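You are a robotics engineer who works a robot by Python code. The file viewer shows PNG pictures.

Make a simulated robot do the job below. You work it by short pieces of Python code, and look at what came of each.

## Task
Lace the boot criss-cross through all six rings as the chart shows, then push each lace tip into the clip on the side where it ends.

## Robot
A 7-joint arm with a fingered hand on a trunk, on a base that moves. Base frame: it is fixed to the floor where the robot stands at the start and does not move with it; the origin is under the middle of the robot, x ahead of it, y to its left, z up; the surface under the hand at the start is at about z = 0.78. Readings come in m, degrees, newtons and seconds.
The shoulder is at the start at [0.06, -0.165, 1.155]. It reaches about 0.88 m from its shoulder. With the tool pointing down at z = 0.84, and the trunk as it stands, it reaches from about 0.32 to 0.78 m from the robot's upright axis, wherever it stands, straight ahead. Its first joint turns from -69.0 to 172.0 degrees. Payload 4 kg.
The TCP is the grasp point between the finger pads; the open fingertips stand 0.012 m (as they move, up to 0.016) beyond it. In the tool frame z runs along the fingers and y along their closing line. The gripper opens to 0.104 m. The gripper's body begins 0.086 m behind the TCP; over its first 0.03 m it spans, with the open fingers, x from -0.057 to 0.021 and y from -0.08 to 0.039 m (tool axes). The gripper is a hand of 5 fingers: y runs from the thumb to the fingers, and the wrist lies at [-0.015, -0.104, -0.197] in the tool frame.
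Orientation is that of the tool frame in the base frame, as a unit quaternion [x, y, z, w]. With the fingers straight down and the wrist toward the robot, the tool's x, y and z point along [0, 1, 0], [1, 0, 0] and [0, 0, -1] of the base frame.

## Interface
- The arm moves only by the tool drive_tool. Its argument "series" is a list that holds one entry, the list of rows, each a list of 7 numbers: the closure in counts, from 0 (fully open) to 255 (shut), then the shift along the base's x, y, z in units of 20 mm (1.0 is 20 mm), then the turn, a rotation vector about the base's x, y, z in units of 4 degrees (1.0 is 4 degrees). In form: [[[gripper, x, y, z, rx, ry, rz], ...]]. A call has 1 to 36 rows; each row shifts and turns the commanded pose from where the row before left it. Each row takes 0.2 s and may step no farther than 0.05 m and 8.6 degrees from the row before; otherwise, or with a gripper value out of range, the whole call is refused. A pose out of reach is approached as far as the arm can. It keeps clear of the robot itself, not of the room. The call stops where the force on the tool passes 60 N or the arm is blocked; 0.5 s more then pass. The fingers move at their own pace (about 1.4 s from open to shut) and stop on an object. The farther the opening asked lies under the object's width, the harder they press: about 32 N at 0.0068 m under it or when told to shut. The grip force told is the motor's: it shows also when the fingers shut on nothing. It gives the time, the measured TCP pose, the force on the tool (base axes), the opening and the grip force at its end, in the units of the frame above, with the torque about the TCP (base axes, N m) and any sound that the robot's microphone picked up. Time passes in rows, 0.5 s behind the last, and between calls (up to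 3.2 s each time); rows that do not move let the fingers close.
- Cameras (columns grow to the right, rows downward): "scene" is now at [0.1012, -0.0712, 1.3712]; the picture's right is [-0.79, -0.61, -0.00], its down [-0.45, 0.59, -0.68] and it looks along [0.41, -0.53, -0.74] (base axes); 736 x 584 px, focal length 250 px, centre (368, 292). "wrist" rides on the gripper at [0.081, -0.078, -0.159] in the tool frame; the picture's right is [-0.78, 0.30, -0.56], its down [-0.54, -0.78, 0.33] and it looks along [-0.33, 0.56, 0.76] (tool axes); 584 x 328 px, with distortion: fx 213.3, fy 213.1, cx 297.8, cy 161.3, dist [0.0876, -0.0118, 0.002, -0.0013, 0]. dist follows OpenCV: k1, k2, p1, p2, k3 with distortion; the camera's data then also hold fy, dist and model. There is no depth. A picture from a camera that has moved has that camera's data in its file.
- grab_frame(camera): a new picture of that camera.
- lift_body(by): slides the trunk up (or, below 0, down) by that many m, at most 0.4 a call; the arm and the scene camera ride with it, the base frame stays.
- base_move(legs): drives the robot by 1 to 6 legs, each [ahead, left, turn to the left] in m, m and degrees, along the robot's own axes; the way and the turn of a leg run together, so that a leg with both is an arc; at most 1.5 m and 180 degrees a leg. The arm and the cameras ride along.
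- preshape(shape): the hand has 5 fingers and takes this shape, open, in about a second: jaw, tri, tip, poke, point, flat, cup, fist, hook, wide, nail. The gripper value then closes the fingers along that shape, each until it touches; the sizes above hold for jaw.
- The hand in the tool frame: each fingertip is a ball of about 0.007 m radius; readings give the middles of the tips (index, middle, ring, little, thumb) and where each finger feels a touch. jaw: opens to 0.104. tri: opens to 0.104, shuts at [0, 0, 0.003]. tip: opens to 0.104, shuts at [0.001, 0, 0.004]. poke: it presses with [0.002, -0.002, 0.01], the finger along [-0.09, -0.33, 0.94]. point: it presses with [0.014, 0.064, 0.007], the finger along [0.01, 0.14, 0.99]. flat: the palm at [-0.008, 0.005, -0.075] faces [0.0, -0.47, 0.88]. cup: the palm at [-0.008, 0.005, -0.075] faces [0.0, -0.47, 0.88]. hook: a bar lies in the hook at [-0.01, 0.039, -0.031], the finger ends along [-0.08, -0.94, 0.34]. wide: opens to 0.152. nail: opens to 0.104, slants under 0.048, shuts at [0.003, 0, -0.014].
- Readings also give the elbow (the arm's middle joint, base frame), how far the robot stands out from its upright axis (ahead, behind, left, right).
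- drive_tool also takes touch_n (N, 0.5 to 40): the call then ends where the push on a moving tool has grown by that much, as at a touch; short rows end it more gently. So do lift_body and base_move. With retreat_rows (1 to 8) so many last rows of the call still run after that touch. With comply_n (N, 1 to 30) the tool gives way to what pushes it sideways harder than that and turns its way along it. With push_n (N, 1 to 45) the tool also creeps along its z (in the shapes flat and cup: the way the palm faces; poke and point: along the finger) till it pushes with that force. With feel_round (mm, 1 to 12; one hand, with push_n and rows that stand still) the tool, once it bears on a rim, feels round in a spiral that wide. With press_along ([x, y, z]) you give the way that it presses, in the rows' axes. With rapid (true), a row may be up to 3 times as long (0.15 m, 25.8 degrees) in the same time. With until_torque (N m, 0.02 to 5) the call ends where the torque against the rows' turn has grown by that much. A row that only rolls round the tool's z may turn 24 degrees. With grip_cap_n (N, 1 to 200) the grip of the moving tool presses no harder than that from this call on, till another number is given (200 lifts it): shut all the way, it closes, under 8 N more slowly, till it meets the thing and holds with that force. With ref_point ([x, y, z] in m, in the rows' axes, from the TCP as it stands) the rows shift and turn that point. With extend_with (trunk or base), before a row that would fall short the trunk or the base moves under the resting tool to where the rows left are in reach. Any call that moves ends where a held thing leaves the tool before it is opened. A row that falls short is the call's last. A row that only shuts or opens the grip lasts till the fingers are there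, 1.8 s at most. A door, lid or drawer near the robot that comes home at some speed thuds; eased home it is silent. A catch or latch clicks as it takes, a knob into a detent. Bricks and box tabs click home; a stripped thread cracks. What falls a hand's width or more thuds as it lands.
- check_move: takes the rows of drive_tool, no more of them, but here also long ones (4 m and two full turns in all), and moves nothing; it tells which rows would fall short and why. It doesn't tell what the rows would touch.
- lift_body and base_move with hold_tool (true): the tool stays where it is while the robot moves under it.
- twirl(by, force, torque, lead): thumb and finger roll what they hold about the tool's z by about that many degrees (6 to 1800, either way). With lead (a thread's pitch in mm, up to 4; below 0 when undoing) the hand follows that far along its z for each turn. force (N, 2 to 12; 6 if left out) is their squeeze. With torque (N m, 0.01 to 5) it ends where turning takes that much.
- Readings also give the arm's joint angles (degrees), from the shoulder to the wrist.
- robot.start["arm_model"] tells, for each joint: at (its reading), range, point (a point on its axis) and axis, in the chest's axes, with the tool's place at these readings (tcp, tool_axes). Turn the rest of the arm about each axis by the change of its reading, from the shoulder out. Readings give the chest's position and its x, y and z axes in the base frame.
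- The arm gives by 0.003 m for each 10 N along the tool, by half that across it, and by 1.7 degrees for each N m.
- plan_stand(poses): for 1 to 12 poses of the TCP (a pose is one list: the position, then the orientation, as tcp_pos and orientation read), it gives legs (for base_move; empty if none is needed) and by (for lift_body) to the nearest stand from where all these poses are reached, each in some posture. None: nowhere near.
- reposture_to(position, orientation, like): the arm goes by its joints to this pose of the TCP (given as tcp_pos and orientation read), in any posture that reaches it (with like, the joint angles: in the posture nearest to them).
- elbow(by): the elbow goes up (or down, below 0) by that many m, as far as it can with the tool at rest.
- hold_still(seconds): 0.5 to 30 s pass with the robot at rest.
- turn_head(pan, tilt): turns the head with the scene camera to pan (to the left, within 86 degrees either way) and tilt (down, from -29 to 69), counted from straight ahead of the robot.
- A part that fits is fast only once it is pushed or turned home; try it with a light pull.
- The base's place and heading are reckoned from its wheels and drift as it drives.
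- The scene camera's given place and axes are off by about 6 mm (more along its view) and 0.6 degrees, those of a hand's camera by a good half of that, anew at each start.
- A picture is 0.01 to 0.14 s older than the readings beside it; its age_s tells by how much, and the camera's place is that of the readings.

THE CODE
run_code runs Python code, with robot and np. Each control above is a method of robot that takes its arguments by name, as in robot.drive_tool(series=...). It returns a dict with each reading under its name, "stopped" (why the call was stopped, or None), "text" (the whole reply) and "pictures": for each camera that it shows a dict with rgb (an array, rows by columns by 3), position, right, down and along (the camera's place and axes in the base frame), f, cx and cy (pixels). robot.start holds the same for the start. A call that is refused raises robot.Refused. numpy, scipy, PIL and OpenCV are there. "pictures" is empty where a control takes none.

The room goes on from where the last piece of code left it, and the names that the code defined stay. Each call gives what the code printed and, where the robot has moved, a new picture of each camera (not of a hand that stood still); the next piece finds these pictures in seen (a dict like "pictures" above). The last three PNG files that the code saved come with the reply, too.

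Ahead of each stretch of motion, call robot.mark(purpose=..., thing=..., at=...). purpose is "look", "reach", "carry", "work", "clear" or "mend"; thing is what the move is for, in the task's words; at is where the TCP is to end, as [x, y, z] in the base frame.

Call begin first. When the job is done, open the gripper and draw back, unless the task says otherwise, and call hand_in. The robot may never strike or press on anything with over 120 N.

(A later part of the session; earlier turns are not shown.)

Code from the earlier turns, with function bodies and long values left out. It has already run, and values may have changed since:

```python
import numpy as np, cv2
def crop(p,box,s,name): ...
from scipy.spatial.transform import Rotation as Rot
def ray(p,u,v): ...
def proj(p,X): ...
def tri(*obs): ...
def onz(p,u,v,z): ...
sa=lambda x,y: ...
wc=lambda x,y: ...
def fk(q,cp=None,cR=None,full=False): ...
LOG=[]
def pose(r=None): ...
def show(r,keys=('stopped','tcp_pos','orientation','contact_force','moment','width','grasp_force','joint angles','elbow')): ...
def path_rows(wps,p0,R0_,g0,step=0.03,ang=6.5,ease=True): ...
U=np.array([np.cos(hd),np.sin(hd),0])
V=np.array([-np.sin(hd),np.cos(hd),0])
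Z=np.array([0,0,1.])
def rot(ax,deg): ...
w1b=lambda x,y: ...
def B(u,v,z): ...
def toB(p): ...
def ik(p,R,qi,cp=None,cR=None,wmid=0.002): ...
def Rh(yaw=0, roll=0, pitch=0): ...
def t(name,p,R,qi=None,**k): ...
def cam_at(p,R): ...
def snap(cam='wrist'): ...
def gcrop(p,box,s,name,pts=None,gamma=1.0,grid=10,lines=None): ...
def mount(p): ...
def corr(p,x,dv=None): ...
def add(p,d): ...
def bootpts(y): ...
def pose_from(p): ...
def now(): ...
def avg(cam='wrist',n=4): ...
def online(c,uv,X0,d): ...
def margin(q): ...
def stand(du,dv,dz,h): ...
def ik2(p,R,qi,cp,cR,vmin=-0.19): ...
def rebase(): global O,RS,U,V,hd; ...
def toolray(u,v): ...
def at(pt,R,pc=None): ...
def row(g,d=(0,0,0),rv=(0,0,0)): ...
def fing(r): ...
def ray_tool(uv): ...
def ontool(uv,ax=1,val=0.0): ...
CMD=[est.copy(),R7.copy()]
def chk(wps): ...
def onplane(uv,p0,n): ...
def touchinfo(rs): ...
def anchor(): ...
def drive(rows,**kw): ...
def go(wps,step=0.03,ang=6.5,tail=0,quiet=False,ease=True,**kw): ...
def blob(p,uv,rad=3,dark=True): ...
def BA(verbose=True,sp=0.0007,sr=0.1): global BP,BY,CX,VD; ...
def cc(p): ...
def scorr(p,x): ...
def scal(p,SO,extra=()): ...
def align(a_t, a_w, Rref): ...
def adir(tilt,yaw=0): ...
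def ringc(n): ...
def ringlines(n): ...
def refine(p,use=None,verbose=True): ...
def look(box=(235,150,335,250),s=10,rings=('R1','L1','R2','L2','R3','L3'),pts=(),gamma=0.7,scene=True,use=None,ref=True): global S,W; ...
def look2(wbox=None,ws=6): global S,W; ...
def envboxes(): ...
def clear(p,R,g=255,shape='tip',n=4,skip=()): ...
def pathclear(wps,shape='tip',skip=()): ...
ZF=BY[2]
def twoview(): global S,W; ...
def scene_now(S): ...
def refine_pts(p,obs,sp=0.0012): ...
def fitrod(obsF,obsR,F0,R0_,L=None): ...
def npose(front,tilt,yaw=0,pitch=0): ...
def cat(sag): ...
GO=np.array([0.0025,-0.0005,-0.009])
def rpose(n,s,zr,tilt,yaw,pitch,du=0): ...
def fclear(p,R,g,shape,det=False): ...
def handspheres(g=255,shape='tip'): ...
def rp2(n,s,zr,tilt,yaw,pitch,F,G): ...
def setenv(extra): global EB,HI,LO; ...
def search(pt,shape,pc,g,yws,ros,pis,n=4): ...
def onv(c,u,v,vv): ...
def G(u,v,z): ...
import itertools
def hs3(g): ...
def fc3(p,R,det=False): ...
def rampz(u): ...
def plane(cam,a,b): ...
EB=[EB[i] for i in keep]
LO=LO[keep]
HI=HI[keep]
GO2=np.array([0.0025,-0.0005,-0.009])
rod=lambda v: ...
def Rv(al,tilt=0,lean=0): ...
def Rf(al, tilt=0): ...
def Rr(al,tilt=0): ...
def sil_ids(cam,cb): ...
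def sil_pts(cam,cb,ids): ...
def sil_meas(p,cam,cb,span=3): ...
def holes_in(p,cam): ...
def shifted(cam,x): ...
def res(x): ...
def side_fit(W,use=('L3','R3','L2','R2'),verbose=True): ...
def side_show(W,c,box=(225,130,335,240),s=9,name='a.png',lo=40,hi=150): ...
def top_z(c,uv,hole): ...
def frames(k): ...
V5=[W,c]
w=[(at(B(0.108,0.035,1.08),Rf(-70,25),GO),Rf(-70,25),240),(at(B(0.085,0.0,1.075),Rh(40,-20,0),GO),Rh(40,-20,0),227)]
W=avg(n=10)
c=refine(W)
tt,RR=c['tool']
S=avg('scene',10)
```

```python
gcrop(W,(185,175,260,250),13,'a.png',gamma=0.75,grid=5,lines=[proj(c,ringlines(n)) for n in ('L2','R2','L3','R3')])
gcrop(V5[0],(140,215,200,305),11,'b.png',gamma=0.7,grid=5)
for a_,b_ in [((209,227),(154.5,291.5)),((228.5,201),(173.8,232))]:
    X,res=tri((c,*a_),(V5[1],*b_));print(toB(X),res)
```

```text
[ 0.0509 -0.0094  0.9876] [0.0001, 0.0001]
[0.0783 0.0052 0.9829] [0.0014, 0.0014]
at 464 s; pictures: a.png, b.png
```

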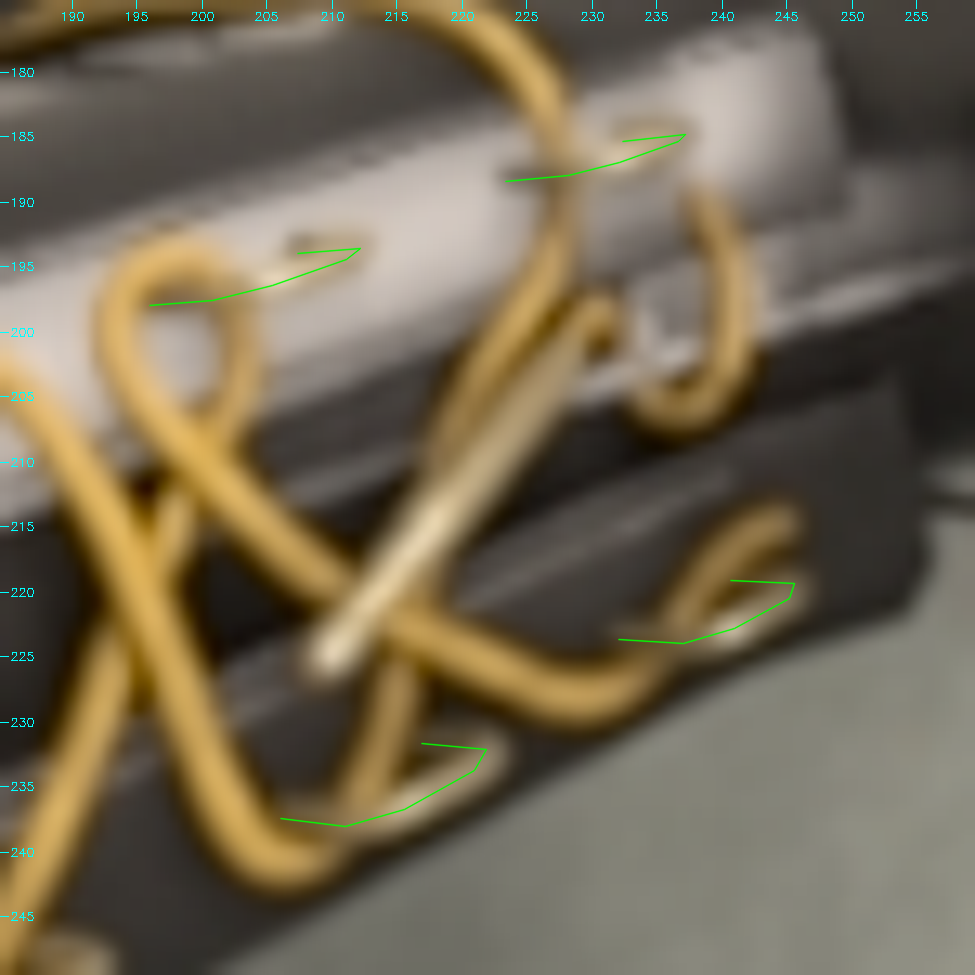

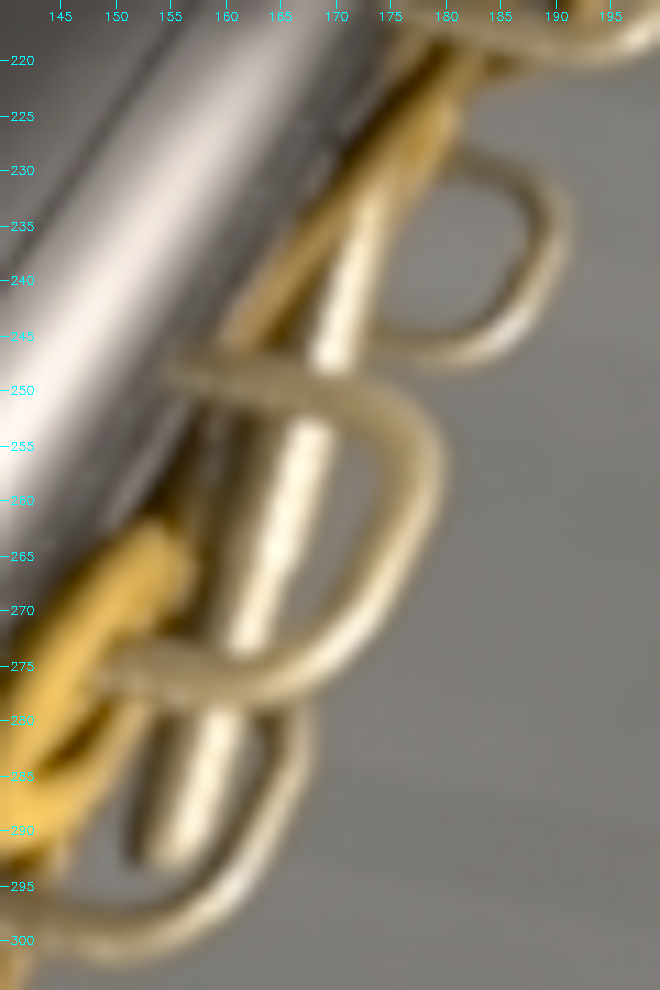

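```python
o1,n1=plane(c,(209,227),(228.5,200.7));P=[]
for uv in [(154.2,292),(165,258),(171.5,238)]:
    o2,d=ray(V5[1],*uv);P.append(o2+d*((o1-o2)@n1)/(d@n1));print(toB(P[-1]))
AF=P[0];AD=(P[0]-P[2])/np.linalg.norm(P[0]-P[2]);ad=AD@np.array([U,V,Z]).T
print('rear',toB(AF-0.034*AD),'yaw',np.degrees(np.arctan2(-ad[0],ad[1])),'tilt',np.degrees(np.arcsin(ad[2])))
for uv in [(227,194),(222,202),(218,210)]: print('A',toB(onz(c,*uv,0.981)))
setenv([('Btip',(0.122,0.128),(-0.0165,-0.0105),(1.02,1.053))]+[('ramp',(u,0.2),(-0.008,0.008),(0.9,float(rampz(u)))) for u in np.arange(0.06,0.13,0.006)])
keep=[i for i,e in enumerate(EB) if e[0] not in('card','table','wall','plate','plate2','blockL','blockR','post','L1','L2','L3','R1','R2','R3')]
EB=[EB[i] for i in keep];LO=LO[keep];HI=HI[keep]
RP=[];RN=[]
for n in ('L1','L2','L3','R1','R2','R3'):
    L=np.array(ringlines(n))
    for i in range(5):
        for f in np.linspace(0,1,6): RP.append(L[i]+(L[i+1]-L[i])*f+0.0005*Z);RN.append(n)
RP=np.array(RP)
H3=hs3(238);C3=np.array([h[:3] for h in H3]);r3=np.array([h[3] for h in H3])
def fc4(p,R,det=False):
    Q=p+C3@R.T;d=np.linalg.norm(Q[:,None]-RP[None],axis=2)-r3[:,None]-0.0012
    if not det: return min(d.min(),fc3(p,R))
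    out=[(round(float(d[i].min())*1000,1),H3[i][4],RN[d[i].argmin()]) for i in range(len(H3))]+fc3(p,R,True)
    return sorted(out)[:4]
for s_ in (0.012,0.015,0.018,0.021,0.024):
    gp=AF-s_*AD;print(s_,toB(gp))
    for yws in ((95,100),(105,110),(115,120)):
        res=[]
        for yw,ro,pi in itertools.product(yws,(-5,0,5,10,15),range(-15,21,5)):
            R=Rh(yw,ro,pi);res.append((fc4(at(gp,R,GO2),R),yw,ro,pi))
        b=max(res);R=Rh(*b[1:]);print('    ',b[1:],fc4(at(gp,R,GO2),R,True))
```

```text
[ 0.0508 -0.0094  0.9877]
[ 0.0652 -0.0023  0.9845]
[0.0746 0.0023 0.9826]
rear [0.0807 0.0053 0.9813] yaw 116.1846379591507 tilt 10.909065114128282
A [0.0814 0.0129 0.981 ]
A [0.0736 0.0068 0.981 ]
A [0.0672 0.0007 0.981 ]
0.012 [ 0.0613 -0.0042  0.9854]
     (100, 5, 5) [(-4.4, 'thumb', 'R2'), (-2.5, 'idxDIP', 'L2'), (-1.2, 'lPIP', 'clip'), (-1.1, 'palm', 'Btip')]
     (110, 10, 5) [(-2.4, 'idxDIP', 'L2'), (-2.3, 'thumb', 'R2'), (-1.2, 'nail', 'R2'), (-0.5, 'lDIP', 'clip')]
     (120, 5, 10) [(-0.9, 'th2', 'R3'), (-0.9, 'thumb', 'R2'), (0.4, 'nail', 'flapR'), (0.7, 'idxDIP', 'L2')]
0.015 [ 0.064  -0.0029  0.9848]
     (100, 0, 10) [(-2.5, 'thumb', 'R2'), (-1.5, 'palm', 'Btip'), (-1.2, 'idxDIP', 'L2'), (-0.7, 'nail', 'R2')]
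     (110, -5, 10) [(-0.8, 'idxDIP', 'L2'), (-0.8, 'thumb', 'R2'), (-0.1, 'nail', 'flapR'), (0.7, 'nail', 'flapR')]
     (115, -5, 10) [(-1.1, 'th2', 'R3'), (-0.4, 'idxDIP', 'L2'), (-0.1, 'nail', 'flapR'), (0.3, 'thumb', 'R2')]
0.018 [ 0.0666 -0.0016  0.9843]
     (95, -5, 10) [(-0.9, 'idxDIP', 'L2'), (-0.8, 'th2', 'R2'), (-0.8, 'thumb', 'R2'), (-0.7, 'nail', 'flapR')]
     (105, 0, 10) [(-1.8, 'lDIP', 'clip'), (-1.7, 'idxDIP', 'L2'), (-1.5, 'palm', 'Btip'), (-1.4, 'lPIP', 'clip')]
     (115, -5, 5) [(-3.7, 'idxDIP', 'L2'), (-2.8, 'th2', 'R3'), (0.1, 'idx2', 'L2'), (0.6, 'nail', 'flapR')]
0.021 [ 0.0693 -0.0003  0.9837]
     (100, -5, 10) [(-1.6, 'th2', 'R3'), (-1.3, 'nail', 'flapR'), (-1.2, 'lDIP', 'clip'), (-0.9, 'idxDIP', 'L2')]
     (105, -5, 10) [(-3.4, 'th2', 'R3'), (-1.9, 'idxDIP', 'L2'), (-1.3, 'nail', 'flapR'), (-1.0, 'lDIP', 'clip')]
     (115, -5, 5) [(-5.0, 'th2', 'R3'), (-4.7, 'idxDIP', 'L2'), (-1.6, 'th3', 'R3'), (-0.8, 'idx2', 'L2')]
0.024 [0.0719 0.001  0.9831]
     (100, -5, -10) [(-2.0, 'idxDIP', 'L2'), (-1.5, 'lDIP', 'clip'), (-1.3, 'nail', 'flapL'), (-1.0, 'idx2', 'L2')]
     (105, 0, -15) [(-3.1, 'idxDIP', 'L2'), (-2.7, 'lDIP', 'clip'), (-2.0, 'idx2', 'L2'), (-2.0, 'nail', 'flapL')]
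     (120, -5, 15) [(-5.1, 'th2', 'R3'), (-3.5, 'th3', 'R3'), (-3.1, 'nail', 'flapR'), (-3.0, 'lDIP', 'clip')]
at 464 s; pictures: none, as the robot has not moved
```

```python
H3=hs3(236);C3=np.array([h[:3] for h in H3]);r3=np.array([h[3] for h in H3])
out=[]
for s_ in (0.017,0.019,0.021):
    gp=AF-s_*AD+0.0003*Z
    for yw,ro,pi,dy in itertools.product(range(90,115,4),(-12,-9,-6,-3),range(-8,17,4),(-0.0015,0,0.0015)):
        R=Rh(yw,ro,pi);out.append((fc4(at(gp+dy*R[:,1],R,GO2),R),s_,yw,ro,pi,dy))
out.sort(reverse=True)
seen_=set()
for b in out:
    if (b[1],b[2]) in seen_: continue
    seen_.add((b[1],b[2]));R=Rh(*b[2:5]);p=at(AF-b[1]*AD+0.0003*Z+b[5]*R[:,1],R,GO2)
    print(b[1:],fc4(p,R,True),(R.T@(B(0.125,-0.0135,1.053)-p)).round(3))
    if len(seen_)>13: break
```

```text
(0.021, 90, -9, 4, -0.0015) [(-0.3, 'idxDIP', 'L2'), (-0.3, 'th2', 'R2'), (-0.1, 'thumb', 'R2'), (0.2, 'nail', 'flapR')] [-0.063 -0.008 -0.069]
(0.017, 102, -3, 12, 0.0015) [(-0.6, 'idxDIP', 'L2'), (-0.4, 'nail', 'flapR'), (-0.2, 'idx2', 'L2'), (0.1, 'nail', 'flapR')] [-0.057 -0.011 -0.078]
(0.017, 106, -3, 12, 0) [(-0.7, 'idxDIP', 'L2'), (-0.7, 'nail', 'flapR'), (-0.2, 'nail', 'flapR'), (-0.2, 'th2', 'R3')] [-0.055 -0.014 -0.079]
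(0.021, 94, -9, 8, 0.0015) [(-0.7, 'idx2', 'L2'), (-0.6, 'nail', 'flapR'), (0.0, 'idxDIP', 'L2'), (0.3, 'th2', 'R2')] [-0.062 -0.011 -0.07 ]
(0.017, 98, -3, 12, 0.0015) [(-0.7, 'th2', 'R2'), (-0.5, 'thumb', 'R2'), (-0.4, 'nail', 'flapR'), (-0.3, 'idxDIP', 'L2')] [-0.058 -0.008 -0.077]
(0.019, 94, -6, 8, 0.0015) [(-0.8, 'th2', 'R2'), (-0.7, 'idx2', 'L2'), (-0.6, 'idxDIP', 'L2'), (0.0, 'nail', 'flapR')] [-0.061 -0.009 -0.073]
(0.019, 102, -3, 12, 0.0015) [(-0.8, 'lDIP', 'clip'), (-0.8, 'nail', 'flapR'), (-0.7, 'th2', 'R3'), (-0.5, 'idxDIP', 'L2')] [-0.055 -0.012 -0.078]
(0.021, 98, -6, 8, 0) [(-0.9, 'idxDIP', 'L2'), (-0.6, 'nail', 'flapR'), (-0.5, 'th2', 'R3'), (-0.3, 'lDIP', 'clip')] [-0.058 -0.012 -0.074]
(0.017, 110, -9, 12, 0.0015) [(-0.9, 'th2', 'R3'), (-0.8, 'nail', 'flapR'), (-0.7, 'idxDIP', 'L2'), (0.2, 'idx2', 'L2')] [-0.059 -0.02  -0.073]
(0.019, 98, -6, 12, 0.0015) [(-1.0, 'nail', 'flapR'), (-0.3, 'idxDIP', 'L2'), (-0.1, 'idx2', 'L2'), (-0.0, 'nail', 'flapR')] [-0.06  -0.009 -0.074]
(0.019, 90, -6, 4, 0) [(-1.3, 'th2', 'R2'), (-1.2, 'lPIP', 'clip'), (-0.8, 'thumb', 'R2'), (-0.6, 'idxDIP', 'L2')] [-0.062 -0.008 -0.072]
(0.019, 106, -12, 12, 0.0015) [(-1.5, 'idxDIP', 'L2'), (-1.4, 'nail', 'flapR'), (-1.2, 'th2', 'R3'), (-0.8, 'idx2', 'L2')] [-0.063 -0.017 -0.07 ]
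(0.017, 114, -12, 8, -0.0015) [(-1.6, 'th2', 'R3'), (-1.4, 'idxDIP', 'L2'), (-0.4, 'nail', 'flapR'), (0.8, 'nail', 'flapR')] [-0.06  -0.025 -0.07 ]
(0.017, 94, -3, 8, 0.0015) [(-1.6, 'th2', 'R2'), (-1.0, 'thumb', 'R2'), (-0.9, 'idxDIP', 'L2'), (-0.9, 'lPIP', 'clip')] [-0.059 -0.008 -0.076]
at 464 s; pictures: none, as the robot has not moved
```

```python
off=0.7*(tt-CMD[0]);R=Rh(101,-5,11);gp=AF-0.0185*AD+0.0003*Z+0.001*R[:,1]
print(fc4(at(gp,R,GO2),R,True))
Rm=Rh(80,-10,8)
w=[(at(gp+0.065*Z-0.004*U,Rm,GO2)-off,Rm,234),(at(gp+0.035*Z-0.004*U,R,GO2)-off,R,234),(at(gp+0.014*Z-0.001*U,R,GO2)-off,R,234)]
rows=path_rows(w,CMD[0],CMD[1],227,0.008,4,False);p,Rq=CMD[0].copy(),CMD[1].copy();m=[]
for w_ in rows:
    p=p+np.array(w_[1:4])*0.02;Rq=Rot.from_rotvec(np.radians(np.array(w_[4:7])*4)).as_matrix()@Rq;m.append(fc4(p+off,Rq,True)[0])
print(sorted(m)[:4],chk(w))
if min(m)[0]>1:
    r=go(w,step=0.012,ang=5.5,tail=1)
    W=avg(n=10);c=refine(W);tt,RR=c['tool'];print(toB(tt+RR@GO2),toB(gp))
    gcrop(W,(235,150,335,250),10,'a.png',gamma=0.65,grid=5,pts=proj(c,np.array([AF,AF-0.0185*AD])),lines=[proj(c,ringlines(n)) for n in ('L2','R2','L1','R1')])
    S=avg('scene',10);gcrop(S,(305,180,385,260),12,'c.png',gamma=0.7)
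```

```text
[(-1.1, 'idxDIP', 'L2'), (-0.7, 'nail', 'flapR'), (-0.2, 'idx2', 'L2'), (0.1, 'nail', 'flapR')]
[(4.7, 'nail', 'R2'), (9.5, 'nail', 'R2'), (12.7, 'lDIP', 'Btip'), (15.3, 'lDIP', 'Btip')] every row is in reach

{'stopped': None, 'tcp_pos': [0.4985, -0.4817, 0.9911], 'orientation': [0.01, 0.995, 0.093, 0.043], 'contact_force': [-0.4, 0.6, 0.6], 'moment': [0.02, 0.02, 0.02], 'width': 0.0093, 'grasp_force': 0.1, 'joint angles': [79.0, 67.0, -66.4, 45.1, 125.1, -107.1, -103.7], 'elbow': [0.2054, -0.4711, 1.1381]}
{"joints allow a turn about the tool's z of": [280.0, -10.0]}
reading-cmd mm [ 0.4 -1.1 -0.1] at [0.0678 0.001  0.9912]
view shift uvz mm [-0.2  1.  -0.3] holes 0
[ 0.0662 -0.0017  0.9987] [ 0.0669 -0.0004  0.9847]
at 467 s; pictures: scene, wrist, a.png, c.png
```

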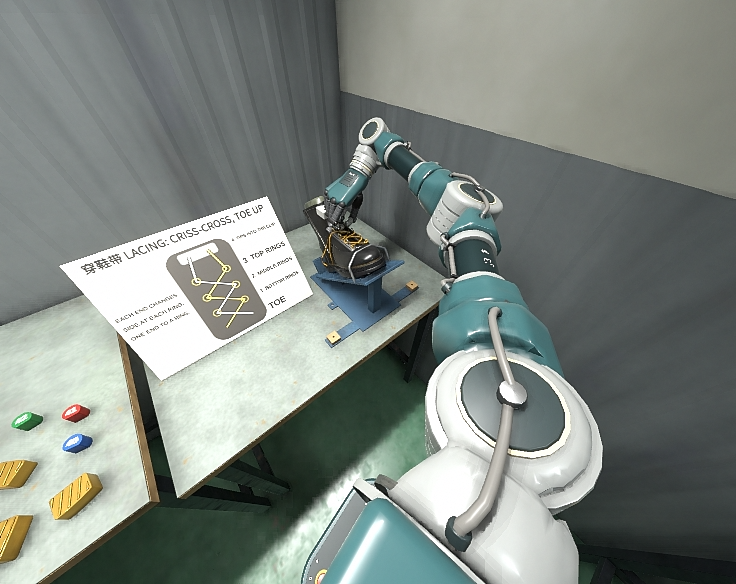

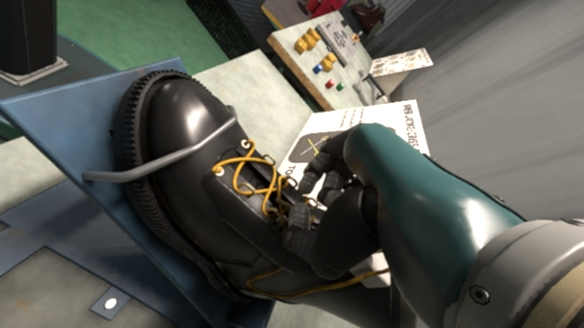

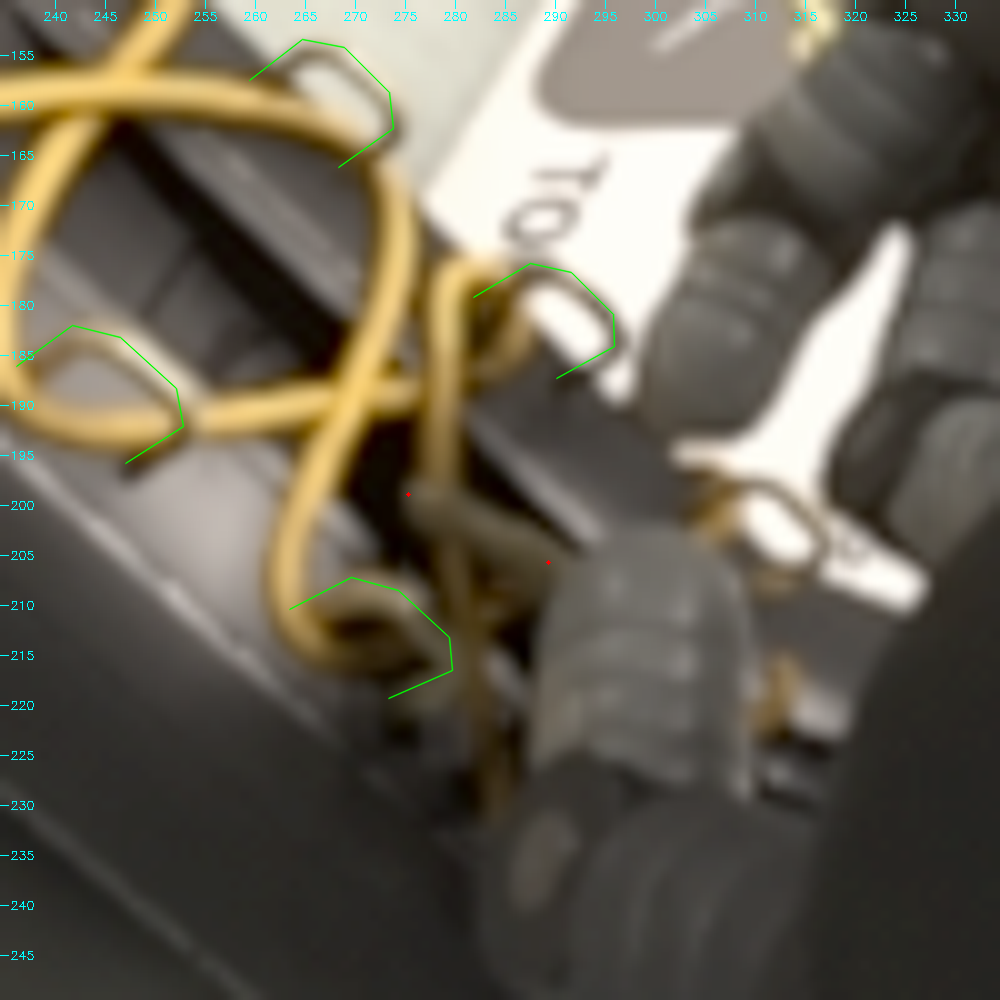

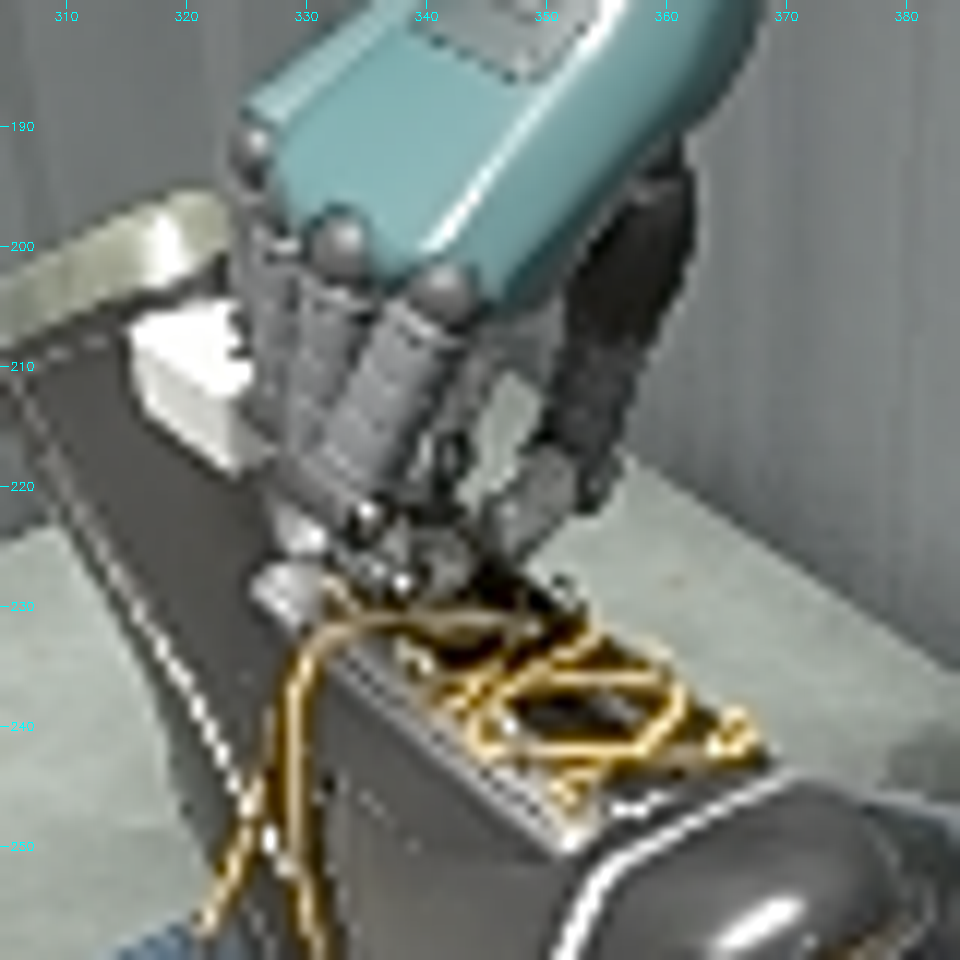

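```python
import inspect
W=avg('wrist',4)
print(type(W), W.keys() if hasattr(W,'keys') else '')
from PIL import Image
S=avg('scene',3)
pts=[AF, AF-AD*0.034, gp]
try:
    gcrop(W,(215,110,385,260),6,'a.png',pts=[proj(W,p) for p in pts],gamma=0.7)
except Exception as e:
    print('ERR',e)
Image.fromarray(np.clip(W['rgb'],0,255).astype('uint8')).resize((1168,656)).save('b.png')
print([proj(W,p) for p in pts])
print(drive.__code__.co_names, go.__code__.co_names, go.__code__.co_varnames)
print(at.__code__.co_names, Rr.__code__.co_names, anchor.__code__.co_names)
```

```text
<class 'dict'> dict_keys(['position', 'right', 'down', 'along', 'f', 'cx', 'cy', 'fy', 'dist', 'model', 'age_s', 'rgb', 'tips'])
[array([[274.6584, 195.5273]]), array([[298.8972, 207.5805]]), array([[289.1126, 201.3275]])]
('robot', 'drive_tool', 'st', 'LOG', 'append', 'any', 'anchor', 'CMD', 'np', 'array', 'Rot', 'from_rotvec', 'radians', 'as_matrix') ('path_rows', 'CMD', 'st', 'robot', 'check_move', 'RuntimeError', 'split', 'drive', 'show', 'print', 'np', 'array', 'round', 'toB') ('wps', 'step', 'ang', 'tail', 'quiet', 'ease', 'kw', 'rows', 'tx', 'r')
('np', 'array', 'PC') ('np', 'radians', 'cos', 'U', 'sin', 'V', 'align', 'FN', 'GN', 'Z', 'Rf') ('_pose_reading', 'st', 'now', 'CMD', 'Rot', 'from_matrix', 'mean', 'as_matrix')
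at 467 s; pictures: a.png, b.png
```

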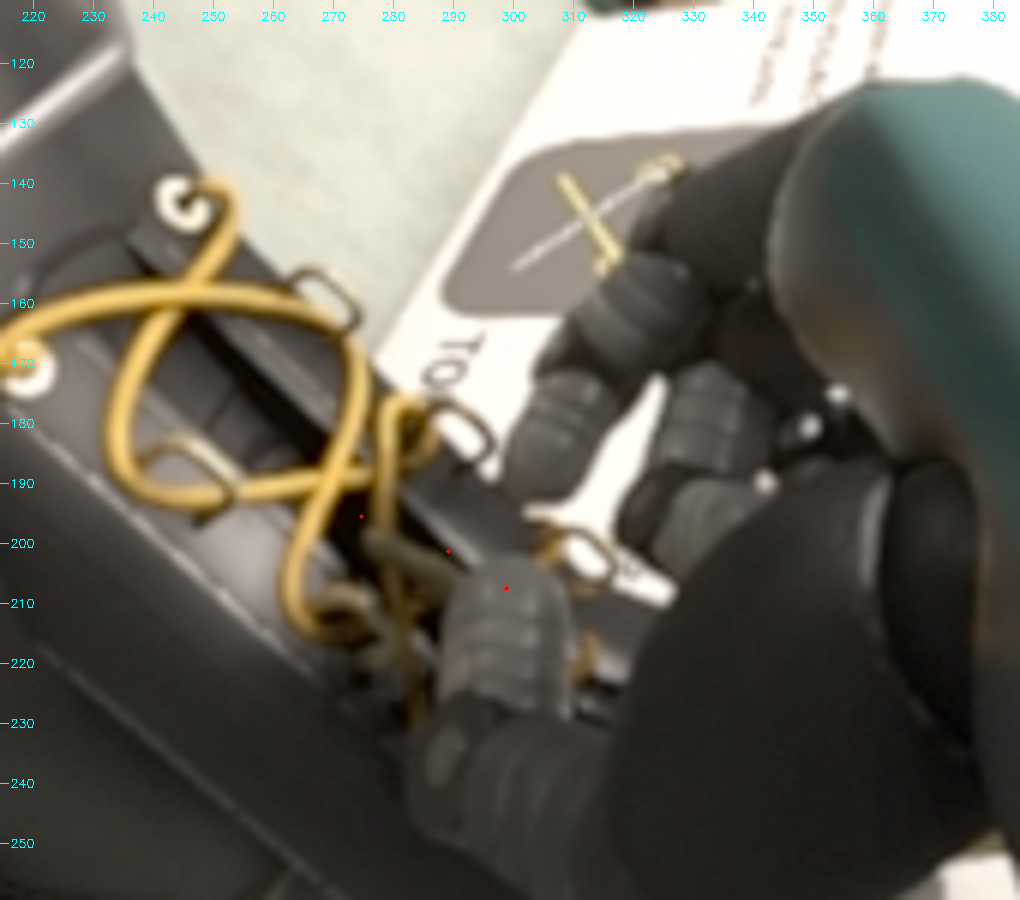

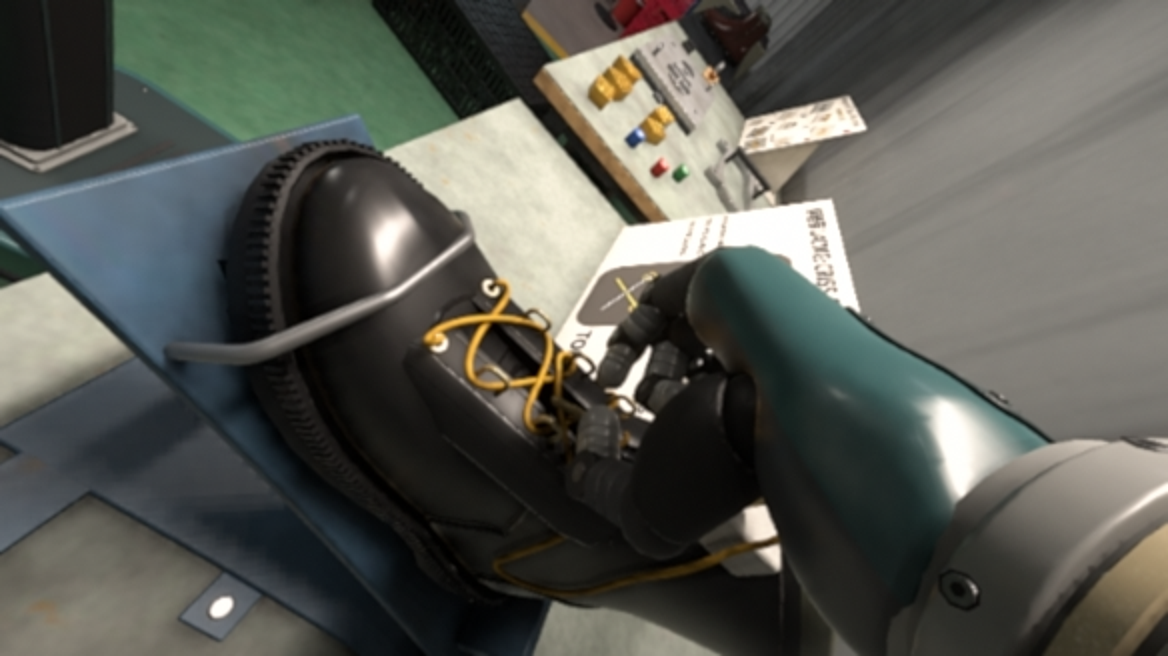

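```python
print(toB(gp), toB(tt+CMD[1]@GO2), toB(AF), toB(AF-AD*0.034))
off=tt-CMD[0]
print('off',off)
Rg=CMD[1]
pg=gp-Rg@GO2-off
print('pg-CMD',pg-CMD[0])
print(fc4(gp-Rg@GO2,Rg,True))
print(proj(c,AF),proj(c,AF-AD*0.034),proj(c,gp))
print(Rg.T@AD)
```

```text
[ 0.0669 -0.0004  0.9847] [ 0.0662 -0.0017  0.9987] [ 0.0508 -0.0094  0.9877] [0.0807 0.0053 0.9813]
off [ 0.0011 -0.0002 -0.001 ]
pg-CMD [ 0.0009  0.0011 -0.014 ]
[(-1.1, 'idxDIP', 'L2'), (-0.7, 'nail', 'flapR'), (-0.2, 'idx2', 'L2'), (0.1, 'nail', 'flapR')]
[[275.2847 198.9378]] [[299.7996 210.781 ]] [[289.9078 204.598 ]]
[ 0.9275 -0.2007 -0.3152]
at 467 s; pictures: none, as the robot has not moved
```

```python
robot.mark(purpose='mend',thing='left lace tip',at=[float(x) for x in pg])
d=(pg-CMD[0])/0.02
rows=[[235,*(d*f),0,0,0] for f in (0.3,0.25,0.2,0.15,0.1)]
r=drive(rows,touch_n=3.5)
print(r['text'])
W=avg('wrist',4)
c=refine(W)
print(type(c))
tt=np.array(r['tcp_pos'])+(np.array(c['position'])-np.array(W['position']))
print('GO2 at',toB(tt+CMD[1]@GO2))
gcrop(W,(235,150,345,250),9,'a.png',pts=[proj(c,p) for p in (AF,AF-AD*0.034,gp)],gamma=0.6)
```

```text
time_s: 468.6
tcp_pos: [0.4998, -0.4812, 0.9815]
orientation: [0.011, 0.995, 0.093, 0.043]
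contact_force: [0.9, 0.4, 1.3]
moment: [0.01, 0.0, 0.01]
width: 0.0093
grasp_force: 0.0
shape: nail
fingertips: [[0.0038, 0.0116, -0.013], [-0.0086, -0.0024, -0.0471], [-0.0247, -0.0072, -0.0566], [-0.0359, -0.0083, -0.0619], [0.0019, -0.0124, -0.0154]]
touch: [[0.0024, 0.0197, -0.008], -, -, -, [-0.0007, -0.0203, -0.0149]]
joint angles: [77.8, 66.8, -66.2, 44.8, 125.1, -106.4, -104.6]
elbow: [0.2075, -0.4699, 1.1328]
joints allow a turn about the tool's z of: [280.0, -10.0]
trunk travel left (down, up): [-0.653, 0.257]
robot x, y, heading: [0.0019, -0.0003, 0.1]
stands out: [0.555, 0.24, 0.24, 0.679]
chest position: [0.0029, -0.0045, 1.1578]
chest axes: [[1.0, -0.0001, -0.002], [0.0001, 1.0, 0.0044], [0.002, -0.0044, 1.0]]
head pan, tilt: [-52.4, 47.3]
stopped in row 4: the force on the tool changed by as much as was asked; the commanded pose now lies on the row's line, as far along as the tool got
view shift uvz mm [-0.6 -0.4 -0.9] holes 0
<class 'dict'>
GO2 at [ 0.0653 -0.0005  0.9887]
at 469 s; pictures: scene, wrist, a.png
```

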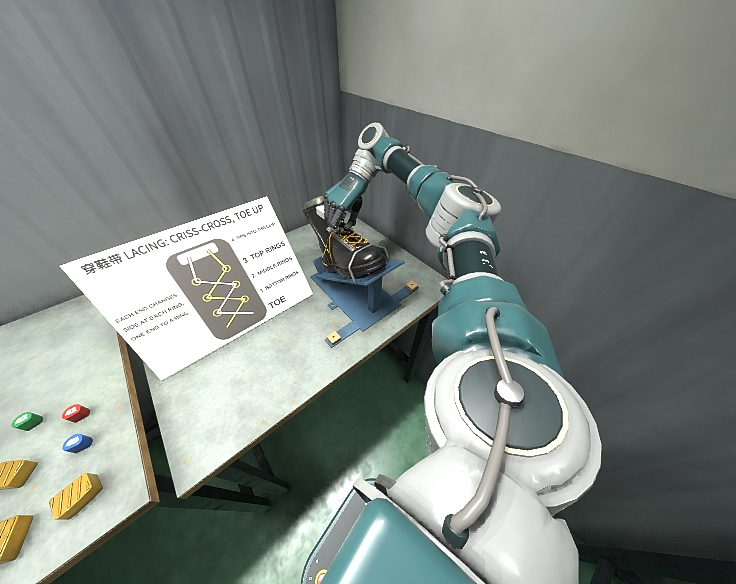

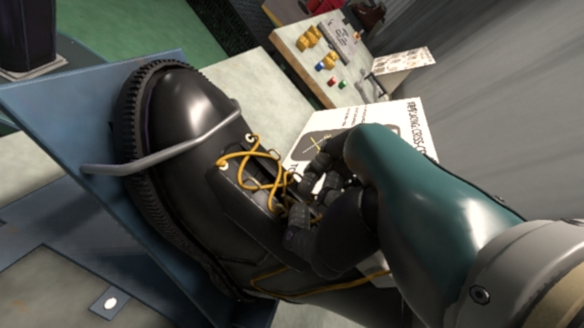

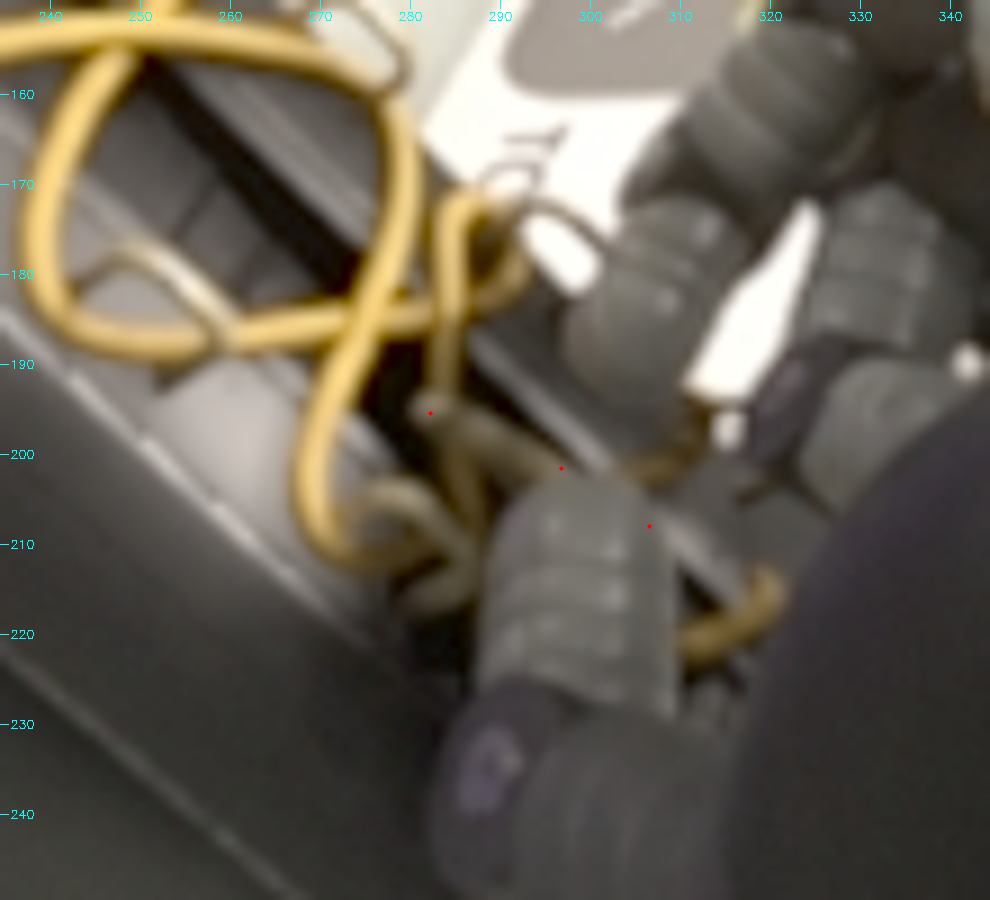

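```python
from scipy.spatial.transform import Rotation as Rot
RR=Rot.from_quat(r['orientation']).as_matrix()
for t in ([0.0024,0.0197,-0.008],[-0.0007,-0.0203,-0.0149],[0.0038,0.0116,-0.013],[0.0019,-0.0124,-0.0154]):
    print(toB(tt+RR@np.array(t)))
print('rod in tool',RR.T@(AF-tt),RR.T@(gp-tt),RR.T@(AF-0.034*AD-tt))
print(fc4(tt,RR,True))
print(CMD[0],tt, r['tcp_pos'])
import dis
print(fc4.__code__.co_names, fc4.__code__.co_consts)
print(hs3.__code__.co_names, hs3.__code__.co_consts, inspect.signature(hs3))
for l in LOG[-12:]:
    print(str(l)[:300])
```

```text
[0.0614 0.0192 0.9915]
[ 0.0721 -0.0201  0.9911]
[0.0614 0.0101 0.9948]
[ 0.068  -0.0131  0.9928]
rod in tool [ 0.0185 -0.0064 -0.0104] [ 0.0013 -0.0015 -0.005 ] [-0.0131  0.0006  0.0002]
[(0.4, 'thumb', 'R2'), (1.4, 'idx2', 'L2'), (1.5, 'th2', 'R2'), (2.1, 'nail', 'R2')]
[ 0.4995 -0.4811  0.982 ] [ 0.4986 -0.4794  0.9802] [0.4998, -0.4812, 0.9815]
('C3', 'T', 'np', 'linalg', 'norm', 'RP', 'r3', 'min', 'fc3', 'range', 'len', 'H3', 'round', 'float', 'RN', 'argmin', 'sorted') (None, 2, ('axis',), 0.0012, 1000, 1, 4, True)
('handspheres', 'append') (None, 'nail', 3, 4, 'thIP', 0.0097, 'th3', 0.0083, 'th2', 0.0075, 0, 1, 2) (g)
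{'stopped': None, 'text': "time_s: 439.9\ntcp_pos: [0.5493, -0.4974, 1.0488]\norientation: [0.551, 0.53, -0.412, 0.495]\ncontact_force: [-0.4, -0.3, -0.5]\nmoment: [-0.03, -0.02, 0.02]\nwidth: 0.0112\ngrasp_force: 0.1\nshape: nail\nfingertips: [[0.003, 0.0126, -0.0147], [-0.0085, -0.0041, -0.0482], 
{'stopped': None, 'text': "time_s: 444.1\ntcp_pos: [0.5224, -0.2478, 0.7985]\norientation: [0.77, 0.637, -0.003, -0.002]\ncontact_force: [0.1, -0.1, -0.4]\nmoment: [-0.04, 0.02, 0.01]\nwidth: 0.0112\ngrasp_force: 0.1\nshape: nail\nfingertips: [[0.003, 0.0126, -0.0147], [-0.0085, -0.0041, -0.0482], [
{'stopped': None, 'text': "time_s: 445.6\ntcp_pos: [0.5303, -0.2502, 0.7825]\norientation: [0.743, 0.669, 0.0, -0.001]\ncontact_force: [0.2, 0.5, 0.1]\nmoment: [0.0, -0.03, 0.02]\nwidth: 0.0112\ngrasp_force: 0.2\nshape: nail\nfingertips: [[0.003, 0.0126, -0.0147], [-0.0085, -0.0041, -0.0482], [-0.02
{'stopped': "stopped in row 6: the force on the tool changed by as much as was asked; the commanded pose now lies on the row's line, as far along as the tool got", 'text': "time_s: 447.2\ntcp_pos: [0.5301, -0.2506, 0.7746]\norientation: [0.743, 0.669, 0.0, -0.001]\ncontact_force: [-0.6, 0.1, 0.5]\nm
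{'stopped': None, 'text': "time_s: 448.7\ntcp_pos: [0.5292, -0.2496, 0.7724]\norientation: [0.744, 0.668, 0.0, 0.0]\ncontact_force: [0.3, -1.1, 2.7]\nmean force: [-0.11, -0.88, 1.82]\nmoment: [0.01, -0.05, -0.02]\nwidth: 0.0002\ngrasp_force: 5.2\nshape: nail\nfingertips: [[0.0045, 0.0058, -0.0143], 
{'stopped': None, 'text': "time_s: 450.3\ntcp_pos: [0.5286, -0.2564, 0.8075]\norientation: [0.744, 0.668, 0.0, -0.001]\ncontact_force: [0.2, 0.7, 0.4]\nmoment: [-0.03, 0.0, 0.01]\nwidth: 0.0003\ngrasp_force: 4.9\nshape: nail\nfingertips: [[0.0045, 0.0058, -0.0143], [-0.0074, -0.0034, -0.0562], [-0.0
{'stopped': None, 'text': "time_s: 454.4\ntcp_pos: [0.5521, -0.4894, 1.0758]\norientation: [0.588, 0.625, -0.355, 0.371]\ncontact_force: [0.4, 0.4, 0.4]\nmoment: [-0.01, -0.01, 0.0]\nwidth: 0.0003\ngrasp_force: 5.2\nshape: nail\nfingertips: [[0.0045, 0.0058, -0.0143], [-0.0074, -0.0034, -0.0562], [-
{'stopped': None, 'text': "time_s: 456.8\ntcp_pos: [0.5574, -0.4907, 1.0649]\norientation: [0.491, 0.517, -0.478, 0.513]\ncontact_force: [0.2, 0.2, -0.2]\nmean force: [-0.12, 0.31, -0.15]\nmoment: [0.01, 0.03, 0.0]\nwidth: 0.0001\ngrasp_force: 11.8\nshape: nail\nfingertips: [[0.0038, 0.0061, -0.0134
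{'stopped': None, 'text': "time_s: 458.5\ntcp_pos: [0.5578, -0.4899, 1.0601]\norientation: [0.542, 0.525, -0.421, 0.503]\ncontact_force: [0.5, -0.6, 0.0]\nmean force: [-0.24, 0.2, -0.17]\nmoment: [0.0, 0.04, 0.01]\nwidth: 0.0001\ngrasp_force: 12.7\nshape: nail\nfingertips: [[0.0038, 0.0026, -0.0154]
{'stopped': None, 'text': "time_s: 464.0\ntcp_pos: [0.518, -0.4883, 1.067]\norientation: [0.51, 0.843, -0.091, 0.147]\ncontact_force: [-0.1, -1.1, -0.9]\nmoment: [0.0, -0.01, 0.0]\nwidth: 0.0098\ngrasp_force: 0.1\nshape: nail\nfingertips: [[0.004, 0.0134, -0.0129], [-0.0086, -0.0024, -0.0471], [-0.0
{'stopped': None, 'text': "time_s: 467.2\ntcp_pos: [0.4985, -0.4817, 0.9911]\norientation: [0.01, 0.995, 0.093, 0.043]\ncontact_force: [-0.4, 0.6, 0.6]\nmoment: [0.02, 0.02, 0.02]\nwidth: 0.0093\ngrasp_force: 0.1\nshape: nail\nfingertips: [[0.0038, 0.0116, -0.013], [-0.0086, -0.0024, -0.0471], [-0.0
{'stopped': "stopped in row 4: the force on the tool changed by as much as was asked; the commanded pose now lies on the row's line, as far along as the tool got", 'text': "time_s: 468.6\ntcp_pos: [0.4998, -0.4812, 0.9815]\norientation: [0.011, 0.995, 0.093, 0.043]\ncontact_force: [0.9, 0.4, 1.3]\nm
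at 469 s; pictures: none, as the robot has not moved
```

```python
print(RP.shape, [ (n, np.round(np.array([toB(p) for p,m in zip(RP,RN) if m==n]).min(0),4), np.round(np.array([toB(p) for p,m in zip(RP,RN) if m==n]).max(0),4)) for n in ('L2','R2','R3','L3')])
for h in H3: print(h[0] if isinstance(h[0],str) else '', [np.round(x,4) for x in h if not isinstance(x,str)])
print(C3.shape)
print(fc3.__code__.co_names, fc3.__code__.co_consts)
```

```text
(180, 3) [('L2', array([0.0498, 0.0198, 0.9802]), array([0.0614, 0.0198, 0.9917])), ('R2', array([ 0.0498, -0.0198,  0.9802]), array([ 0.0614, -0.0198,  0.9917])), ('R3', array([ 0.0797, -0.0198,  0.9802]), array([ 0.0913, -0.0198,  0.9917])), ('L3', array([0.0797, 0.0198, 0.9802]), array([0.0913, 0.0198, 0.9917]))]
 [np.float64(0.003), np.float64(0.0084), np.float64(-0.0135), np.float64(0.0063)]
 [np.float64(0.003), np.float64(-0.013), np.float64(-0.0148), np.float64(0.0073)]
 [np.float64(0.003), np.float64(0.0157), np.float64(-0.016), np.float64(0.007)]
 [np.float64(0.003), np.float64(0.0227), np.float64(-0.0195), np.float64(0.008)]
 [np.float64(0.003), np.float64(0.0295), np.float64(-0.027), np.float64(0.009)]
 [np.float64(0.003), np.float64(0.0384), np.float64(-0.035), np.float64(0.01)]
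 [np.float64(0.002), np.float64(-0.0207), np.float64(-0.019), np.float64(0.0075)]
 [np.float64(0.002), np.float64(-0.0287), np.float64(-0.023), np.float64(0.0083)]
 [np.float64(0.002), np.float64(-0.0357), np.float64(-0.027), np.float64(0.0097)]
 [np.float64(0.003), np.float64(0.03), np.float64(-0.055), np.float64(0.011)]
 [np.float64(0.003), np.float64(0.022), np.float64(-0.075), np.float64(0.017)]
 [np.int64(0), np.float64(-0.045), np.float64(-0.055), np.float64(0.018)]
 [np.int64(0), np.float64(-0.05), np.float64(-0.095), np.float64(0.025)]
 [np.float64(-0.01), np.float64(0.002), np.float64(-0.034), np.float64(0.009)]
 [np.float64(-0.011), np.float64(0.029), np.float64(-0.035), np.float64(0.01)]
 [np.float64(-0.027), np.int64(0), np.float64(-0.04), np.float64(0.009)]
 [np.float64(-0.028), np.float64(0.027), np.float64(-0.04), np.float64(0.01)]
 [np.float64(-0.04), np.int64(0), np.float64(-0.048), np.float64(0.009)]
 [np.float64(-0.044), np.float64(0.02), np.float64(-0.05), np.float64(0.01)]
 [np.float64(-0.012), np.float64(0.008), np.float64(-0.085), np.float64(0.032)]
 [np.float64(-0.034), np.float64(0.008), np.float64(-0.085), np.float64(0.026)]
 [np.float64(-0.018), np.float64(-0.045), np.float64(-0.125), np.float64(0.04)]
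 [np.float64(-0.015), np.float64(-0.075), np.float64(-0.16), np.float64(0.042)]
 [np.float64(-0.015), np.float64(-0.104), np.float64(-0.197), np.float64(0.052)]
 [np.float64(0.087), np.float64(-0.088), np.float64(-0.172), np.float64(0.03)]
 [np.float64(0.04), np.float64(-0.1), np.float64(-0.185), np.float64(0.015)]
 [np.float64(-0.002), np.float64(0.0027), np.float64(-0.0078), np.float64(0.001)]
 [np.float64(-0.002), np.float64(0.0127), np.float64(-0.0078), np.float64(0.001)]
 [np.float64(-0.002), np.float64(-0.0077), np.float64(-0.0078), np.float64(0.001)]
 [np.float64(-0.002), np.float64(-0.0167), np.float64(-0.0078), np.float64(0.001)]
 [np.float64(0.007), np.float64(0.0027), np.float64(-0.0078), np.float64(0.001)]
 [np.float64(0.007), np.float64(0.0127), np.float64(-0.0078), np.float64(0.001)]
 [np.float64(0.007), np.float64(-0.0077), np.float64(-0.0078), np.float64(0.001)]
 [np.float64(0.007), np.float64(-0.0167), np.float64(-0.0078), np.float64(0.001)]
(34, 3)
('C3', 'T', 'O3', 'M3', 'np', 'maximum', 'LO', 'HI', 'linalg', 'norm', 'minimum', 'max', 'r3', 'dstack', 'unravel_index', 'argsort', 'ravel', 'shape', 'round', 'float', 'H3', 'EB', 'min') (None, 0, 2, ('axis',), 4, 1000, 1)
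at 469 s; pictures: none, as the robot has not moved
```

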